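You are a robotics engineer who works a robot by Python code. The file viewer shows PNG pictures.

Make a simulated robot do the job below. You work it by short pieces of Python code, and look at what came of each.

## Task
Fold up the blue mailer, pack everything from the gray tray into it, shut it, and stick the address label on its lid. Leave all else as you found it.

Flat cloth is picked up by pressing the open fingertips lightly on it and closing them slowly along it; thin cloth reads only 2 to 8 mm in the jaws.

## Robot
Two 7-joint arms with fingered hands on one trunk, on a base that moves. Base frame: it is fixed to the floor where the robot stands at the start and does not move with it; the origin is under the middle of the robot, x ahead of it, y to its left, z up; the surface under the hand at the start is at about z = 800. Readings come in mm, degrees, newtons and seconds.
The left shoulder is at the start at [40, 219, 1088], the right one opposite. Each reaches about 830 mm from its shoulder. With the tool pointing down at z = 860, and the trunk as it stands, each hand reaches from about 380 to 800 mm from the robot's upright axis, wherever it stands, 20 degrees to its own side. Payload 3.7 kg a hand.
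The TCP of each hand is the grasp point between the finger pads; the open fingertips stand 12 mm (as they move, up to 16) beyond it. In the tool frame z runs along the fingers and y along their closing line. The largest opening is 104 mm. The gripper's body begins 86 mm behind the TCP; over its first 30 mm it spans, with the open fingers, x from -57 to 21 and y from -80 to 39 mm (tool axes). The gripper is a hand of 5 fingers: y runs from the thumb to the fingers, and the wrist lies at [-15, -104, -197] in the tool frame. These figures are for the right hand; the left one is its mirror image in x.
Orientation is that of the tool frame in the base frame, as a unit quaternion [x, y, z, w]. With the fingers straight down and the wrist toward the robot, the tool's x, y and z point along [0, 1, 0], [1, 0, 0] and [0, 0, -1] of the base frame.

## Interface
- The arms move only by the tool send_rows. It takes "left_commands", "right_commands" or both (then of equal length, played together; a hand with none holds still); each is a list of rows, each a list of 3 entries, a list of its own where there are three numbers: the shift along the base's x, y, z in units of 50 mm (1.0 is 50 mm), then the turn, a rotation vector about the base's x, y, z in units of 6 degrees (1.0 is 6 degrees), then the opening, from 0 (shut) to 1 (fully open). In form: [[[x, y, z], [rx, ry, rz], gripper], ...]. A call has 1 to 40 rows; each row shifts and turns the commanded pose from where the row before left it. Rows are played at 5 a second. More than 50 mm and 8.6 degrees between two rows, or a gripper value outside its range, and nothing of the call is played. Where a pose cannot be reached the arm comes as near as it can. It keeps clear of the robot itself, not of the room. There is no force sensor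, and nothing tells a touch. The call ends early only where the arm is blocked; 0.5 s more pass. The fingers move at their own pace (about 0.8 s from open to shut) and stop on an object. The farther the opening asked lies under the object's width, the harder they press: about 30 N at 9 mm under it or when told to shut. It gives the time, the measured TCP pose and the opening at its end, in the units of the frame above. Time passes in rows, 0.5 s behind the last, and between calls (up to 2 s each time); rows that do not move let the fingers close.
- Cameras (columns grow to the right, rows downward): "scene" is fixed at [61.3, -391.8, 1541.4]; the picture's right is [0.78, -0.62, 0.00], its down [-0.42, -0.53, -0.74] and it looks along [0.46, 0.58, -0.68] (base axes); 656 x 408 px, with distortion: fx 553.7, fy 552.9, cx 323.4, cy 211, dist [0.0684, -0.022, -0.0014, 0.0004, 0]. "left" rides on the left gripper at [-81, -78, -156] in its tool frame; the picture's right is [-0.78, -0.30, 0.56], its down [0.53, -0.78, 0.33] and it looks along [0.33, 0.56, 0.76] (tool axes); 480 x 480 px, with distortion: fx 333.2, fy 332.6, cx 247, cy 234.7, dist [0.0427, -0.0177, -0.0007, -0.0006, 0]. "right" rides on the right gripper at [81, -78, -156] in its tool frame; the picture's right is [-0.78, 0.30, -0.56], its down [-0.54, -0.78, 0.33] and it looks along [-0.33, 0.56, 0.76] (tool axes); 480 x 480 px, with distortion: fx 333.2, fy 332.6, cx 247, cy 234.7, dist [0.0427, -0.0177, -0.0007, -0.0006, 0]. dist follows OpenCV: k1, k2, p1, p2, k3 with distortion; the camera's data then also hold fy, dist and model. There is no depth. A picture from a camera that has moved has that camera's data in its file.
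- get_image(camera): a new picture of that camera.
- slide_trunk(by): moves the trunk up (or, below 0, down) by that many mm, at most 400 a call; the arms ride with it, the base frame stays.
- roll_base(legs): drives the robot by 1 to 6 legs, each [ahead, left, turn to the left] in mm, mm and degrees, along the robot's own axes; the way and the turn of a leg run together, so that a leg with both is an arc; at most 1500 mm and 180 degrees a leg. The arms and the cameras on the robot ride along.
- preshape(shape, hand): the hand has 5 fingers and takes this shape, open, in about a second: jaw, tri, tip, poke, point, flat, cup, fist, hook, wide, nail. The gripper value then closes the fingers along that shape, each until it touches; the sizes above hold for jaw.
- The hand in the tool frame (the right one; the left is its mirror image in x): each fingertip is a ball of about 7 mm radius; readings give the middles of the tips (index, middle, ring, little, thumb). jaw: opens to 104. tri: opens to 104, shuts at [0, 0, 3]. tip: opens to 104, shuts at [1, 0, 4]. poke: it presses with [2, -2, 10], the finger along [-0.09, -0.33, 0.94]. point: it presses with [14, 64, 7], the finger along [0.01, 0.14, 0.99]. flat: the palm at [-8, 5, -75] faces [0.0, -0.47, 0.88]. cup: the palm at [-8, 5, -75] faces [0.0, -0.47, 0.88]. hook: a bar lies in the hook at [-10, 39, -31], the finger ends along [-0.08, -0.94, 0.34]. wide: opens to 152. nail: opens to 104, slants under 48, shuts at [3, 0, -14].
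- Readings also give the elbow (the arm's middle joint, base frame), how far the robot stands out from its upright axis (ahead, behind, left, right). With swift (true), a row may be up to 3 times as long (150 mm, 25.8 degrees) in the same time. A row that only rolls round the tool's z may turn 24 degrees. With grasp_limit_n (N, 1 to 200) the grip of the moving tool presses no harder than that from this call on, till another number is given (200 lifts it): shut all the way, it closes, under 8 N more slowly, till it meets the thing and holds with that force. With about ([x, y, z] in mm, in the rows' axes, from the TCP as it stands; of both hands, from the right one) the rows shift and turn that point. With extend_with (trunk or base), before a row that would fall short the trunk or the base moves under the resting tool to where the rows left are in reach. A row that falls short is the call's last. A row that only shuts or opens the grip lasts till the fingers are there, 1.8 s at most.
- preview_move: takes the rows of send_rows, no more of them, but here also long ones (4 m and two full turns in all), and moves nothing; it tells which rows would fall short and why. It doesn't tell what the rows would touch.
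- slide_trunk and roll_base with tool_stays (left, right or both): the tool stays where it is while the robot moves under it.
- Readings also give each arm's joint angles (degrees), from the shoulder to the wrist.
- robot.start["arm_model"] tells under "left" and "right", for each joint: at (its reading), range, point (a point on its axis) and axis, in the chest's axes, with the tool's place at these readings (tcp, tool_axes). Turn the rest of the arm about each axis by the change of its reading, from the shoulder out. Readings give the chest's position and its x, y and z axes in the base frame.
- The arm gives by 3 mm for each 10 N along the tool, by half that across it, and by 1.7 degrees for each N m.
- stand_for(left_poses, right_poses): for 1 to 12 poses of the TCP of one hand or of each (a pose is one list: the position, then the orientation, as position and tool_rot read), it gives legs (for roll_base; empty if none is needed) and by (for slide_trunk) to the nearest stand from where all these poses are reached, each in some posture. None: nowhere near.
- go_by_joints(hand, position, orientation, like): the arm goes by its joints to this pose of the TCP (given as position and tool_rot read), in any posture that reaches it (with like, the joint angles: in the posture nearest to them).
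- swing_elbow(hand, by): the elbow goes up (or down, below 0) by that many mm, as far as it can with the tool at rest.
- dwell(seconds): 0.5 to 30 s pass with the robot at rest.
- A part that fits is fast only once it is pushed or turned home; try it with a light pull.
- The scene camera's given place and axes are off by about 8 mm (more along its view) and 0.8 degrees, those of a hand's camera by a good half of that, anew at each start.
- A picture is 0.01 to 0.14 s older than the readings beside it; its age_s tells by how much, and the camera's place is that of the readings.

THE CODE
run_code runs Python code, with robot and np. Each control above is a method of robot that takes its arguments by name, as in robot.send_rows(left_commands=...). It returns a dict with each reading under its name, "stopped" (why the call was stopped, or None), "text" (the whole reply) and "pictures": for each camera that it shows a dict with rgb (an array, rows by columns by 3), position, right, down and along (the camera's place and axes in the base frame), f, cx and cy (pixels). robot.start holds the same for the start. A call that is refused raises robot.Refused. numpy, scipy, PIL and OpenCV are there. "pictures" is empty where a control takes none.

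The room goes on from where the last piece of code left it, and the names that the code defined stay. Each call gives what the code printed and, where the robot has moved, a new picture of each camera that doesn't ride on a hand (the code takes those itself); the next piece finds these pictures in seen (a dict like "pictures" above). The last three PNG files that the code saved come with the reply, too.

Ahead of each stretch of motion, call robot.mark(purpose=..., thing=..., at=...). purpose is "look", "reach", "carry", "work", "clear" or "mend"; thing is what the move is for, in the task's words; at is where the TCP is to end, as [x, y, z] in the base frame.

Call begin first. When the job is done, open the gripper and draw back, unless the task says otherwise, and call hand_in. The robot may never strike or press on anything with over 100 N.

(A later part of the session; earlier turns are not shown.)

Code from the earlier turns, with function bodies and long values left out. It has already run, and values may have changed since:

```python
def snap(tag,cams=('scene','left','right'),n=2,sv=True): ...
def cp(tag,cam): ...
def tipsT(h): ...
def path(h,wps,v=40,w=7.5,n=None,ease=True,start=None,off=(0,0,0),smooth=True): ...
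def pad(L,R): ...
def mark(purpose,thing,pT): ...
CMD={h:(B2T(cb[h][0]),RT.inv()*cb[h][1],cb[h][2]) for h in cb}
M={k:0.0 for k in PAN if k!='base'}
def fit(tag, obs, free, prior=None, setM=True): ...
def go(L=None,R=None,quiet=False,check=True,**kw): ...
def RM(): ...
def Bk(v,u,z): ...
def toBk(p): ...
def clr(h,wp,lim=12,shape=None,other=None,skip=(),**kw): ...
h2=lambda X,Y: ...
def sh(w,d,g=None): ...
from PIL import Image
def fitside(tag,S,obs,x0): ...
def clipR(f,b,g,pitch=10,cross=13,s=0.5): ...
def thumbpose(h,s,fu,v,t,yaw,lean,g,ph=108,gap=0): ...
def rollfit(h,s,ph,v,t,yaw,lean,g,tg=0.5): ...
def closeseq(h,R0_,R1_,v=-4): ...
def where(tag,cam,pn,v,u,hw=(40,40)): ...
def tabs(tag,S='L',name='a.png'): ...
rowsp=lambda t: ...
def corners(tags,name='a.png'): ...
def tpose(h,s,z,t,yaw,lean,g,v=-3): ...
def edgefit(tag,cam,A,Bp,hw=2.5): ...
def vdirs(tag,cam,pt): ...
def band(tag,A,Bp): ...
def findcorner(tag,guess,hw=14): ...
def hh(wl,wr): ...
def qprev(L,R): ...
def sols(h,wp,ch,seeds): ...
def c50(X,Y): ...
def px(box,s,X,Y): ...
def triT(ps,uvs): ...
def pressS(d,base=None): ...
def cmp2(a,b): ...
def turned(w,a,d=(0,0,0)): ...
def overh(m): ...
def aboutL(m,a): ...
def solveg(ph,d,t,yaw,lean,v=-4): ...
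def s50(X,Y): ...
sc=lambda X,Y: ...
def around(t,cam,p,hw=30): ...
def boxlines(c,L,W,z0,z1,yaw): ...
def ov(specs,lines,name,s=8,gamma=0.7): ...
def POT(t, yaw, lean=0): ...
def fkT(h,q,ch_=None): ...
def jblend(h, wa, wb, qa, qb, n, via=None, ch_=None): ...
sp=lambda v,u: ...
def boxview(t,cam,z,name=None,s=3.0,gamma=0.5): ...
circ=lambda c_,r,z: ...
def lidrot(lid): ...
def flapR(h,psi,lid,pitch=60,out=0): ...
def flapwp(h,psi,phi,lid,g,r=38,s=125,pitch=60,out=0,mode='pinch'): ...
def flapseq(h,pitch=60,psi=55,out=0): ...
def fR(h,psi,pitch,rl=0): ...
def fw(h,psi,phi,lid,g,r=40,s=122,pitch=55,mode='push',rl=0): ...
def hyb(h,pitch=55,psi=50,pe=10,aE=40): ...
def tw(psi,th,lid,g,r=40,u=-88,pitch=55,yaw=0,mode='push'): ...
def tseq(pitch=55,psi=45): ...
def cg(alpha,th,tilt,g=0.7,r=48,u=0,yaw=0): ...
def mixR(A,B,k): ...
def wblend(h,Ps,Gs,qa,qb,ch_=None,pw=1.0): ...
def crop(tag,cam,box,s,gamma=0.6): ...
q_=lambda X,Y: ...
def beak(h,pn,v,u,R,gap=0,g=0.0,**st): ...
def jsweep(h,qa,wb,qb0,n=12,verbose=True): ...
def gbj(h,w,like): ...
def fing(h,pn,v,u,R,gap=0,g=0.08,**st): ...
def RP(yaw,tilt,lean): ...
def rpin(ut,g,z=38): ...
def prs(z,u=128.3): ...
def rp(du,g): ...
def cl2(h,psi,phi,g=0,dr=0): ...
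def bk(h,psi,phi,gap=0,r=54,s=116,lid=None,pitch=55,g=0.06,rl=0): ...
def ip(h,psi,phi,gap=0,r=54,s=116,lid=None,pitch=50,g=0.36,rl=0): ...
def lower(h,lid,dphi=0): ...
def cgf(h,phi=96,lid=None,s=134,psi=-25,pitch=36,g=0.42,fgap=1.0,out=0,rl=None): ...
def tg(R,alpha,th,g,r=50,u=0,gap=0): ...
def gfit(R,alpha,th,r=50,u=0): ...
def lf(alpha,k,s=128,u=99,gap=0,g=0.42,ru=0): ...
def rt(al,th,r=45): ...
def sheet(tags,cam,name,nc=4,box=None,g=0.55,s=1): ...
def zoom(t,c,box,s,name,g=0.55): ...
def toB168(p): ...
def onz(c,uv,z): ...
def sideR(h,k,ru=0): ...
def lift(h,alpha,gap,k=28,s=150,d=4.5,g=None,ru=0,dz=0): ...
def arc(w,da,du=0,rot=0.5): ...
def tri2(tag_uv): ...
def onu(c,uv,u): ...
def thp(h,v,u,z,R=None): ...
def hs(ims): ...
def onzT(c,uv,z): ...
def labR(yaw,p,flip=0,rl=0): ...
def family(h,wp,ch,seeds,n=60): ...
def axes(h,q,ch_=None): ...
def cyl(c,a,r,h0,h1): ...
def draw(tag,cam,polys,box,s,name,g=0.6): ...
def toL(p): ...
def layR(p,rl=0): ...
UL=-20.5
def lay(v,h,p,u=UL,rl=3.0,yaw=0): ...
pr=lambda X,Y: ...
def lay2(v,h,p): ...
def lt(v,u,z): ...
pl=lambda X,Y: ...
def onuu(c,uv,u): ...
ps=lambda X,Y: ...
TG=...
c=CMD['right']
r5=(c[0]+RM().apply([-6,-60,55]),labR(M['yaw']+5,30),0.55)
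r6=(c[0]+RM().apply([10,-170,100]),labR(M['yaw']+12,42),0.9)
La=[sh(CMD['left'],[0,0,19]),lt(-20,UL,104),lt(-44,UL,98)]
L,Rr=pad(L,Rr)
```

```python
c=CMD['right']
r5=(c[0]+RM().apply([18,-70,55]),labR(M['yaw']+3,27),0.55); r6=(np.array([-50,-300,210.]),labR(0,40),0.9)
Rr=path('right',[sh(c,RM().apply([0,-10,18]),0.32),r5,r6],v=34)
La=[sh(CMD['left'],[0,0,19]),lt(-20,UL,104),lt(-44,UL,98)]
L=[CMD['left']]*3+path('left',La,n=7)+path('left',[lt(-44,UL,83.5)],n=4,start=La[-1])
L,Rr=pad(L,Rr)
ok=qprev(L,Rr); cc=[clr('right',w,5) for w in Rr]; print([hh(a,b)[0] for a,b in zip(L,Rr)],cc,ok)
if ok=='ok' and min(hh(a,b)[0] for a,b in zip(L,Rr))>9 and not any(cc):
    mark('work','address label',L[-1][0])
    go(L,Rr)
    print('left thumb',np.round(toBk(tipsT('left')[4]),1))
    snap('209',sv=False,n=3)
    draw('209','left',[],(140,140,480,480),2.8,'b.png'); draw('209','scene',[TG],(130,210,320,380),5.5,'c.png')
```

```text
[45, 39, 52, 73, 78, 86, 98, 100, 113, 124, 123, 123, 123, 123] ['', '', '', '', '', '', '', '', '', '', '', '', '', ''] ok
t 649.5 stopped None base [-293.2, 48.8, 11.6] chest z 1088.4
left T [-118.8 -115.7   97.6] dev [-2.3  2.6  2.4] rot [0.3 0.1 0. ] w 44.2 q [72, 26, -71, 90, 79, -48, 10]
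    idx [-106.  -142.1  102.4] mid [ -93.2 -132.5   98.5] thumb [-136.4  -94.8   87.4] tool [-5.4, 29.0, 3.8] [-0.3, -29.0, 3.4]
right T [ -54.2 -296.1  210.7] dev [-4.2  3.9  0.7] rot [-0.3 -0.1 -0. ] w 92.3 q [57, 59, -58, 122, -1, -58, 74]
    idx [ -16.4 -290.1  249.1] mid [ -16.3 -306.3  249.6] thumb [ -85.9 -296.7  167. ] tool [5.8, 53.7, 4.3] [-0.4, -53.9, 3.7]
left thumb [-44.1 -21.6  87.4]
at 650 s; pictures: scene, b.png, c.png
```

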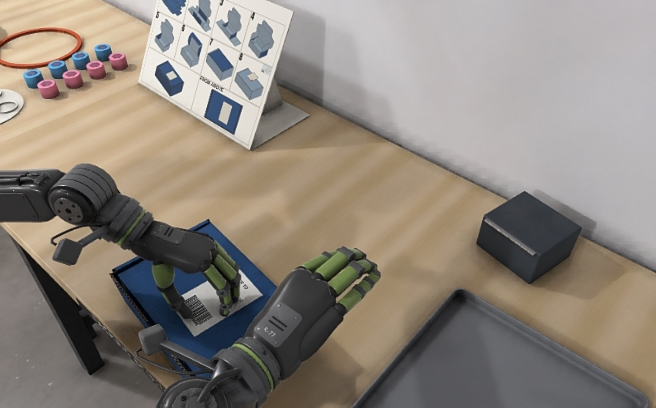

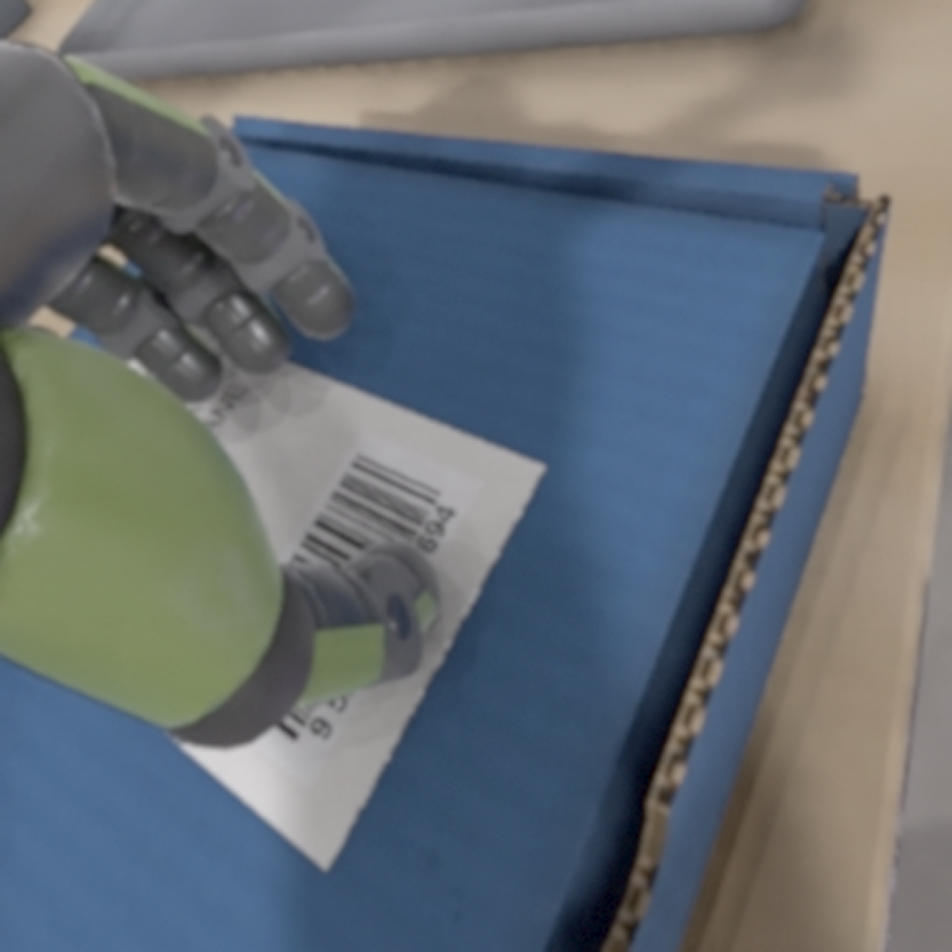

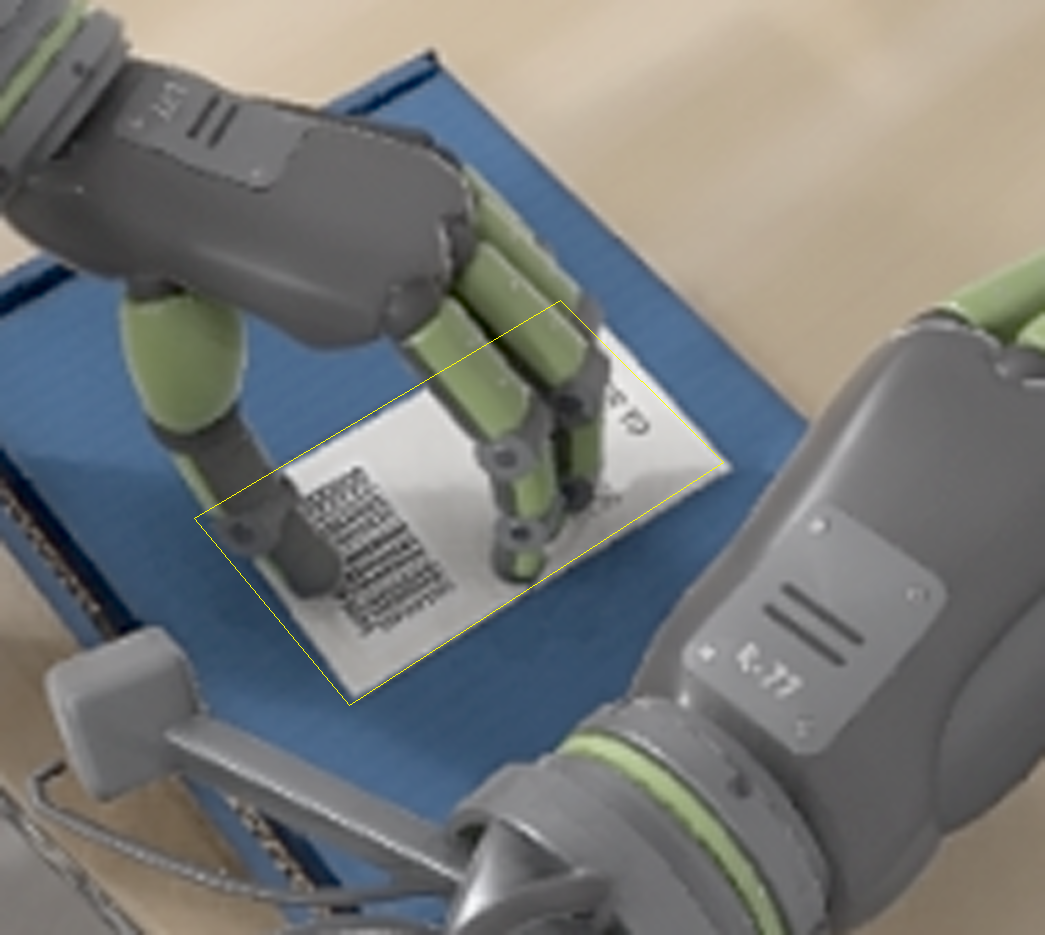

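```python
L=path('left',[lt(-30,UL,84.6),lt(10,UL,86.2),lt(50,UL,87.2)],n=12)
mark('work','address label',L[-1][0])
go(L,None)
print('left thumb',np.round(toBk(tipsT('left')[4]),1))
snap('210',sv=False,n=3)
draw('210','left',[],(140,140,480,480),2.8,'b.png'); draw('210','scene',[TG],(130,190,350,380),4.7,'c.png')
```

```text
t 652.2 stopped None base [-293.1, 48.8, 11.6] chest z 1088.2
left T [ -24.9 -132.1  101. ] dev [-1.4  0.4  2.1] rot [0.4 0.5 0.1] w 44.4 q [75, 11, -66, 58, 90, -52, -13]
    idx [ -12.1 -158.5  105.6] mid [   0.6 -148.9  101.7] thumb [ -41.9 -109.5   91.5] tool [-5.4, 29.0, 3.8] [1.1, -29.7, 2.2]
right T [ -54.3 -296.6  210.7] dev [-4.3  3.4  0.7] rot [-0.3 -0.1 -0. ] w 92.3 q [57, 59, -58, 122, -1, -58, 74]
    idx [ -16.5 -290.6  249.1] mid [ -16.4 -306.8  249.6] thumb [ -86.  -297.1  167. ] tool [5.8, 53.7, 4.3] [-0.4, -53.9, 3.7]
left thumb [ 51.6 -21.8  91.5]
at 652 s; pictures: scene, b.png, c.png
```

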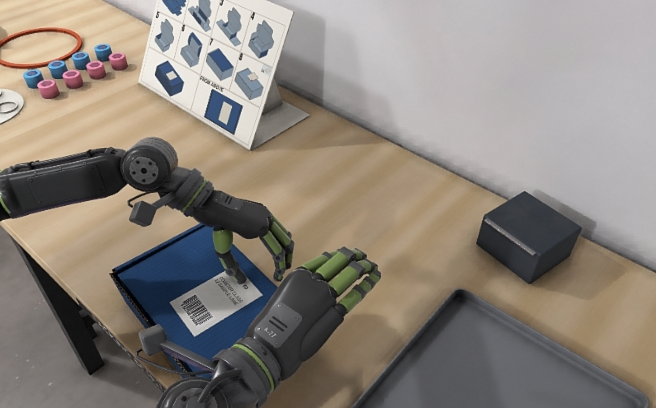

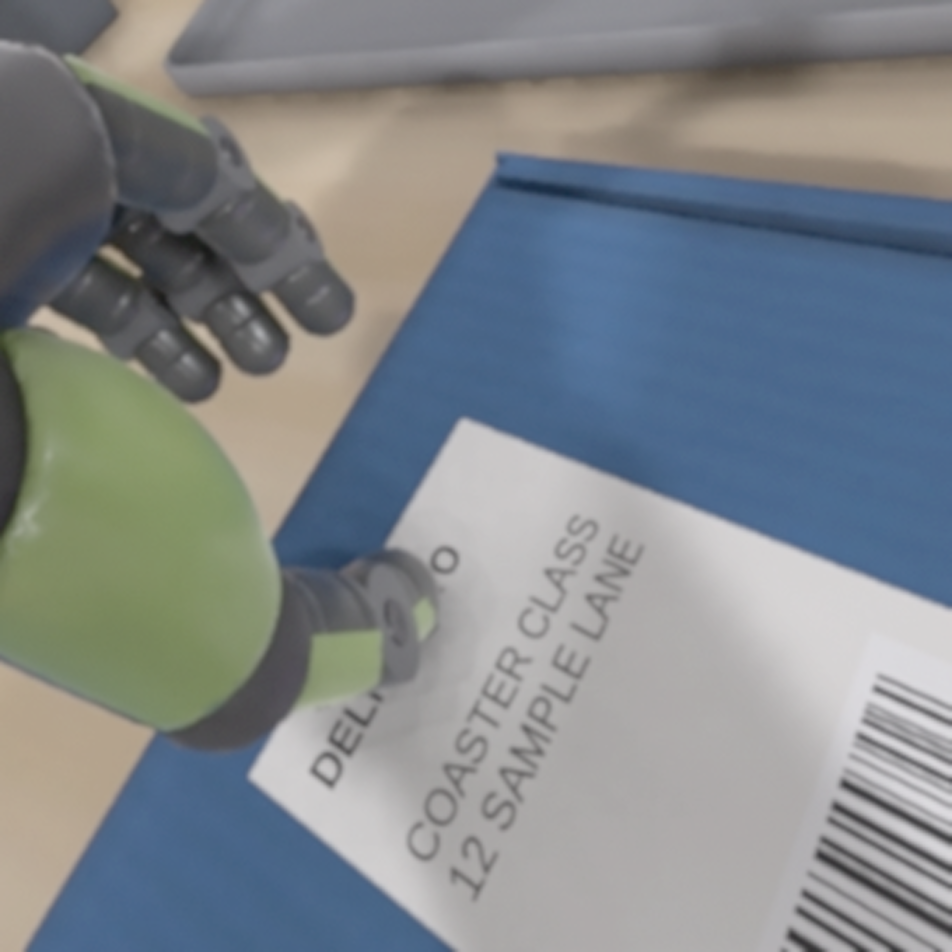

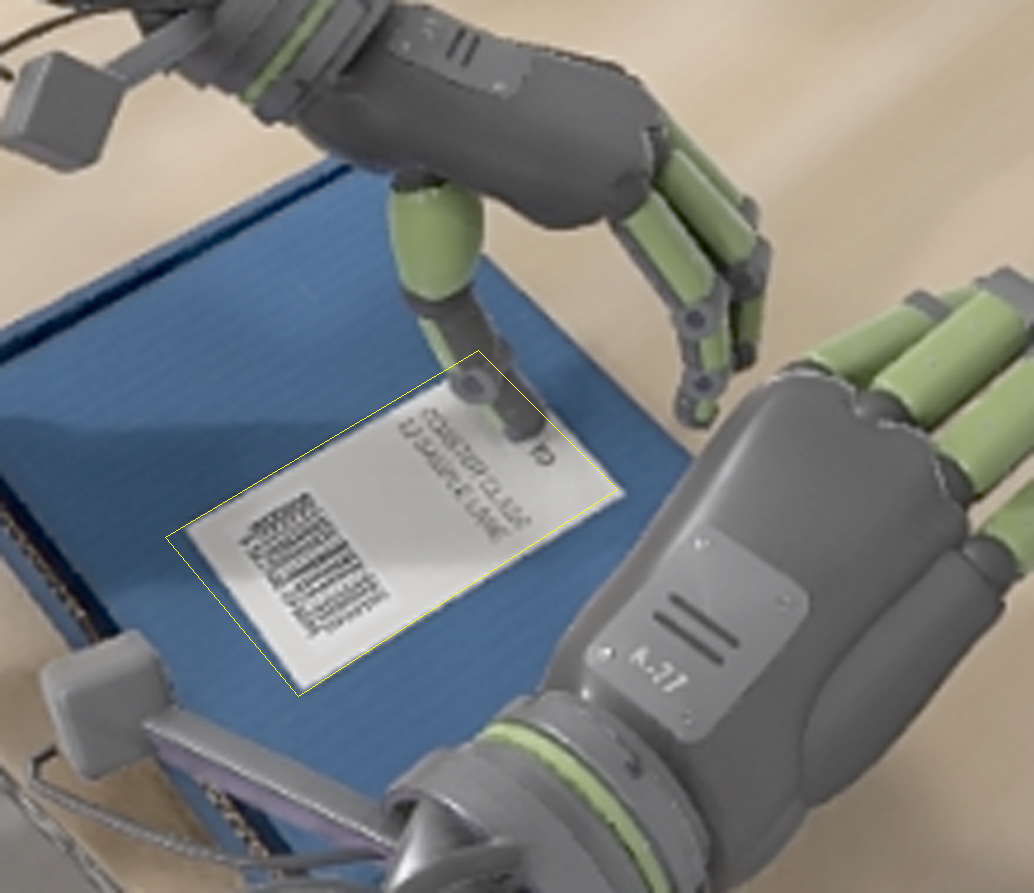

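```python
c=CMD['left']
wl=(np.array([-110,150,235.]),c[1],1.0)
L=path('left',[sh(c,[0,2,22]),(c[0]+[-25,80,85],c[1],0.65),wl],v=36)
cr_=CMD['right']; Rr=path('right',[(np.array([-65,-385,235.]),cr_[1],1.0)],n=len(L))
ok=qprev(L,Rr); print(ok,[clr('left',w,5) for w in L[1:]])
if ok=='ok':
    mark('clear','blue mailer',wl[0])
    go(L,Rr)
    snap('211',sv=False,n=4)
    zoom('211','scene',(95,200,335,408),5,'a.png',0.55); zoom('211','left',(0,0,480,480),2,'b.png',0.65); zoom('211','right',(0,0,480,480),2,'c.png',0.65)
```

```text
ok ['', '', '', '', '', '', '', '', '', '', '']
t 655.1 stopped None base [-293.1, 48.8, 11.6] chest z 1087.2
left T [-111.8  151.5  233.6] dev [-1.8  1.5 -1.4] rot [ 0.1  0.1 -0.1] w 95.8 q [79, 53, -53, 84, 111, -74, -19]
    idx [-81.8 101.8 247.4] mid [-68.5 110.2 241.8] thumb [-146.8  196.5  216.5] tool [-6.4, 59.2, 2.5] [0.5, -59.5, 2.4]
right T [ -67.2 -380.2  235.6] dev [-2.2  4.8  0.6] rot [-0.3 -0.1 -0. ] w 98.1 q [58, 75, -55, 120, 7, -44, 76]
    idx [ -28.3 -373.8  277.2] mid [ -27.  -390.6  277.7] thumb [-103.2 -380.7  189.4] tool [6.3, 56.9, 3.1] [-0.3, -58.5, 2.0]
at 657 s; pictures: scene, a.png, b.png, c.png
```

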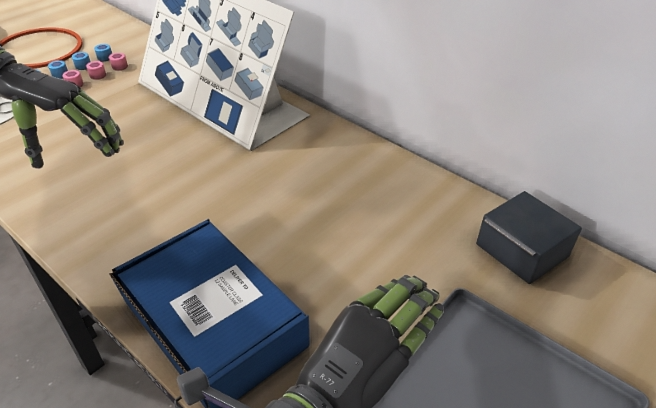

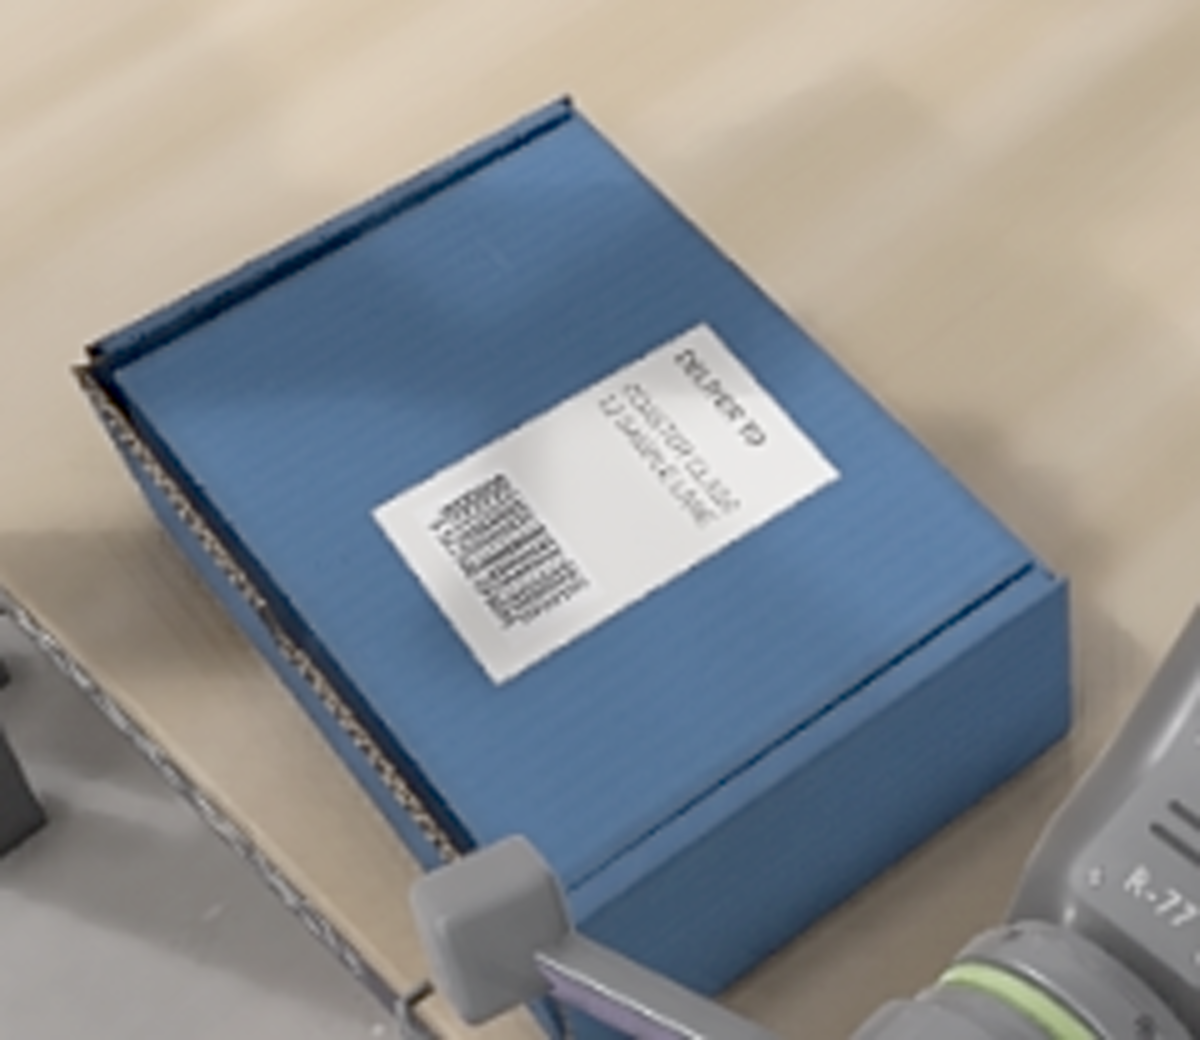

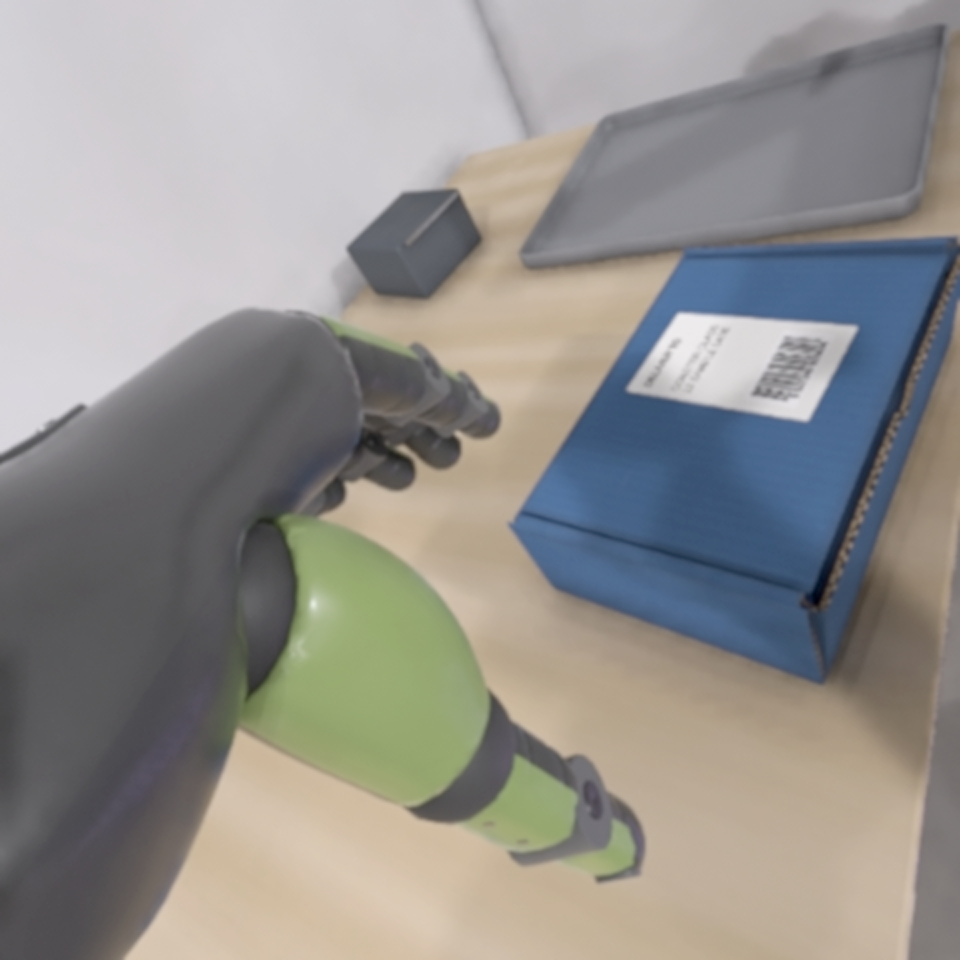

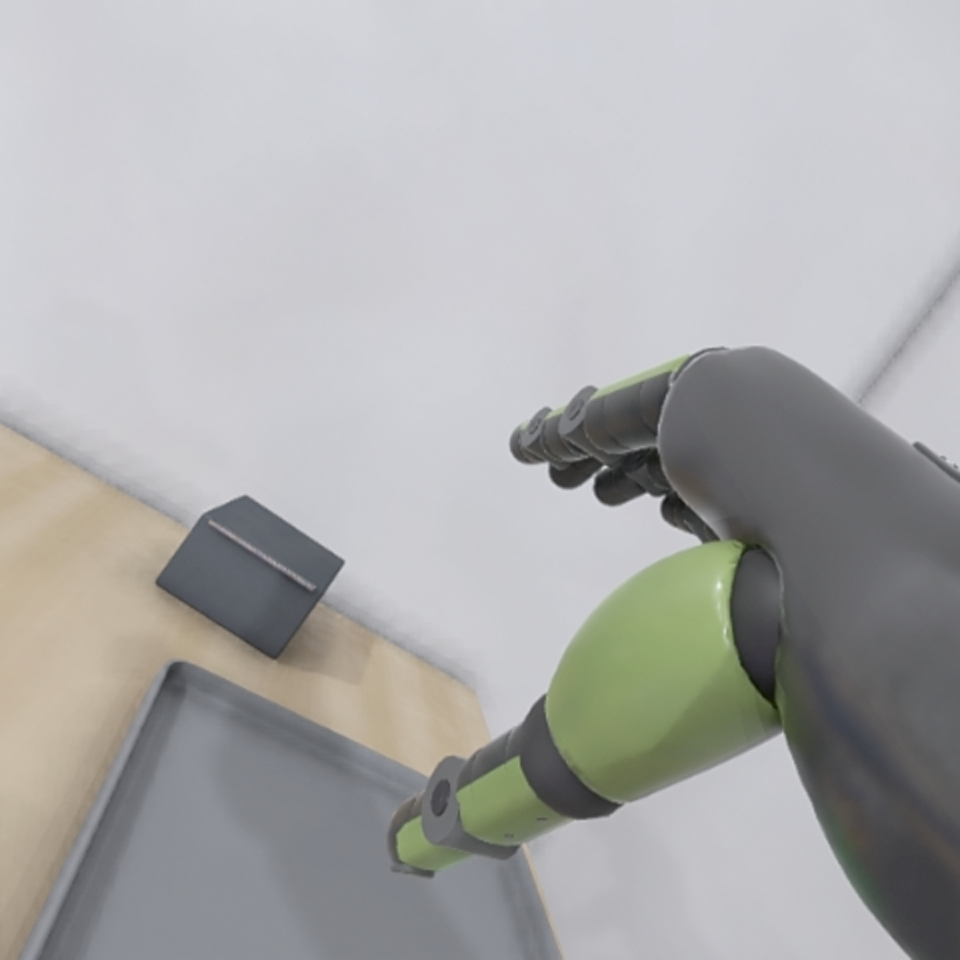

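```python
cl,cs=cp('211','left'),cp('211','scene'); ps=lambda X,Y: px((95,200),5,X,Y)
fit('211',[('scene','front',-163.5,129.5,ps(75,370)),('scene','sR',86.5,-132.5,ps(1071,727)),('scene','sR',86.5,-210,ps(1068,578)),('scene','sL',86.5,210,ps(568,97)),('left','sL',86.5,210,h2(511,526)),('left','sL',-86.5,132.5,h2(821,681)),('left','sR',86.5,-210,h2(685,249))],['dv','du','yaw'])
C=[]
for a,b in [((627,391),(705,322)),((679,312),(841,474)),((858,325),(498,685)),((808,421),(372,513))]:
    x,r=triT([cl,cs],[h2(*a),ps(*b)]); C.append(toBk(x)); print(np.round(C[-1],1),r)
C=np.array(C); ax_=(C[0]+C[1]-C[2]-C[3])/2; print('centre',np.round(C.mean(0),1),'yaw',round(np.degrees(np.arctan2(ax_[1],ax_[0])),1))
print('box front corners to bench edge',[round(Bk(-85.5,u,0)[0]-(-206+0.054*Bk(-85.5,u,0)[1])) for u in (132.5,-132.5)])
Image.fromarray(np.vstack([zoom('0','scene',(0,0,656,408),1.5,None,0.9),zoom('211','scene',(0,0,656,408),1.5,None,0.9)])).save('a.png')
Image.fromarray(np.vstack([zoom('211','left',(250,0,480,140),4.5,None,0.7),zoom('194','left',(250,0,480,160),4.5,None,0.7)])).save('b.png')
```

```text
{'dv': -89.3, 'du': -81.6, 'yaw': -8.9} res [1.4 0.1 0.5 0.7 2.1 2.  0.9]
[61.9 16.5 79.7] [-0.3 -0.1 -0.2  0.3]
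[ 58.5 -60.3  80.4] [-0. -0. -0.  0.]
[-55.7 -54.8  77.2] [ 0.4  0.1  0.4 -0.4]
[-52.3  21.7  76.6] [ 0.2  0.1  0.2 -0.2]
centre [  3.1 -19.2  78.5] yaw -2.7
box front corners to bench edge [49, 23]
at 657 s; pictures: a.png, b.png
```

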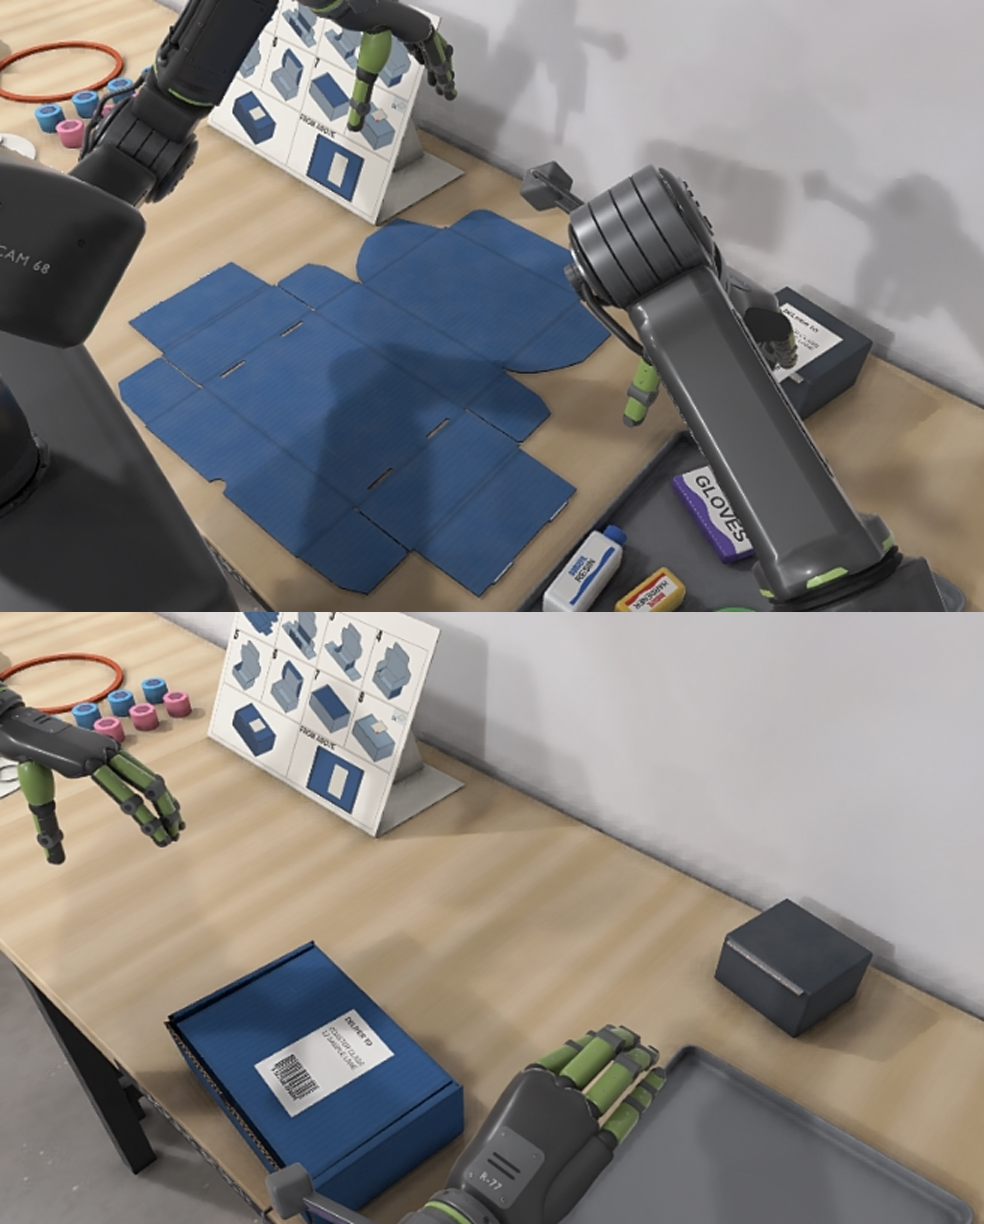

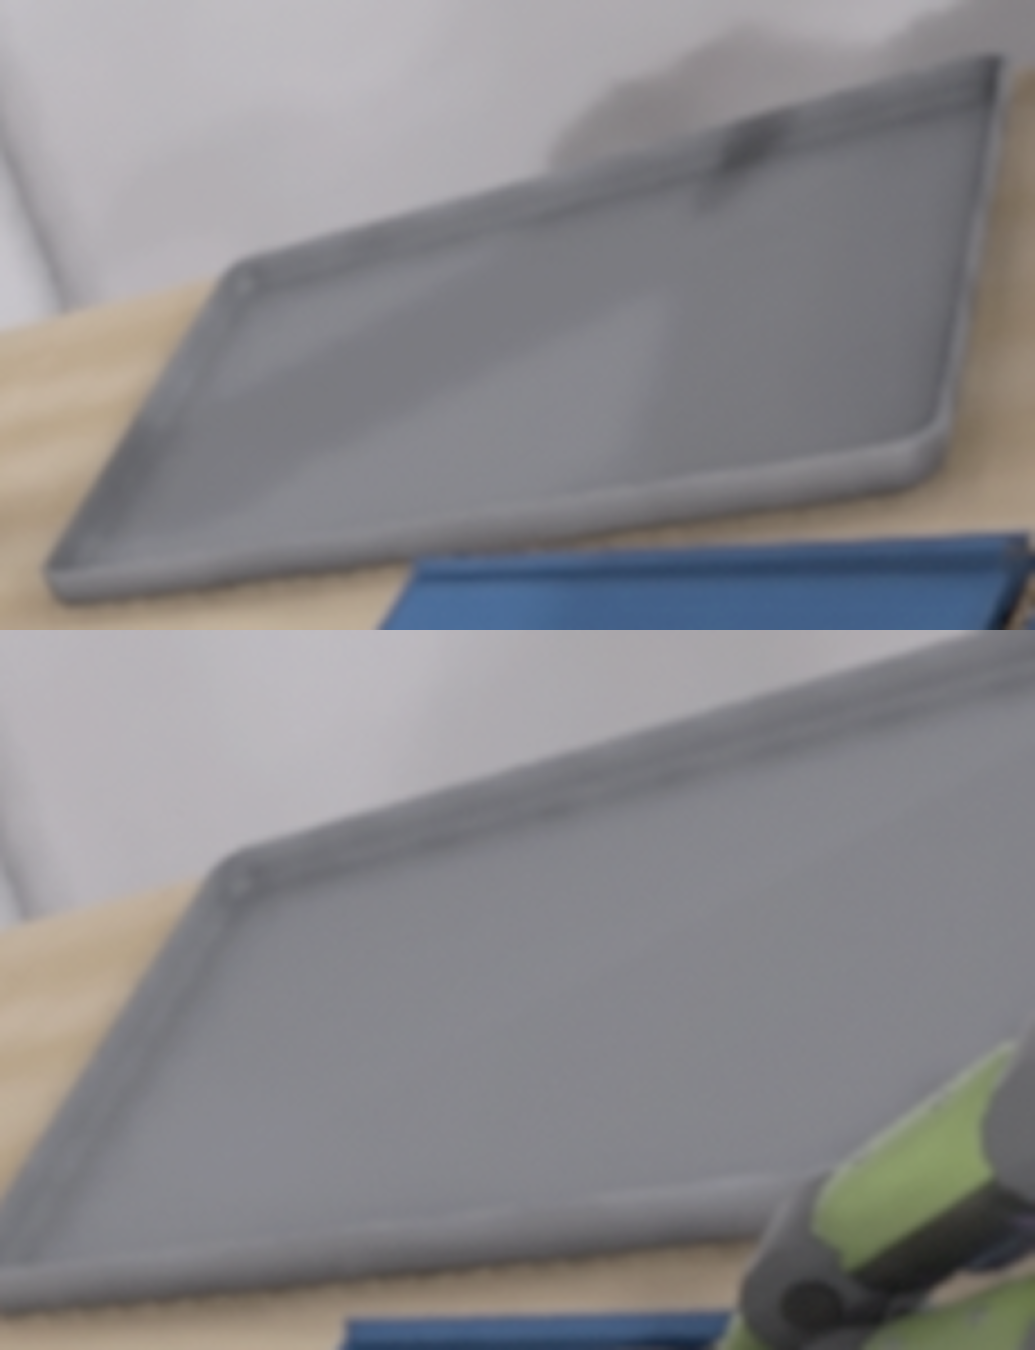

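Request:
hand_in()

```text
Handed in.
```

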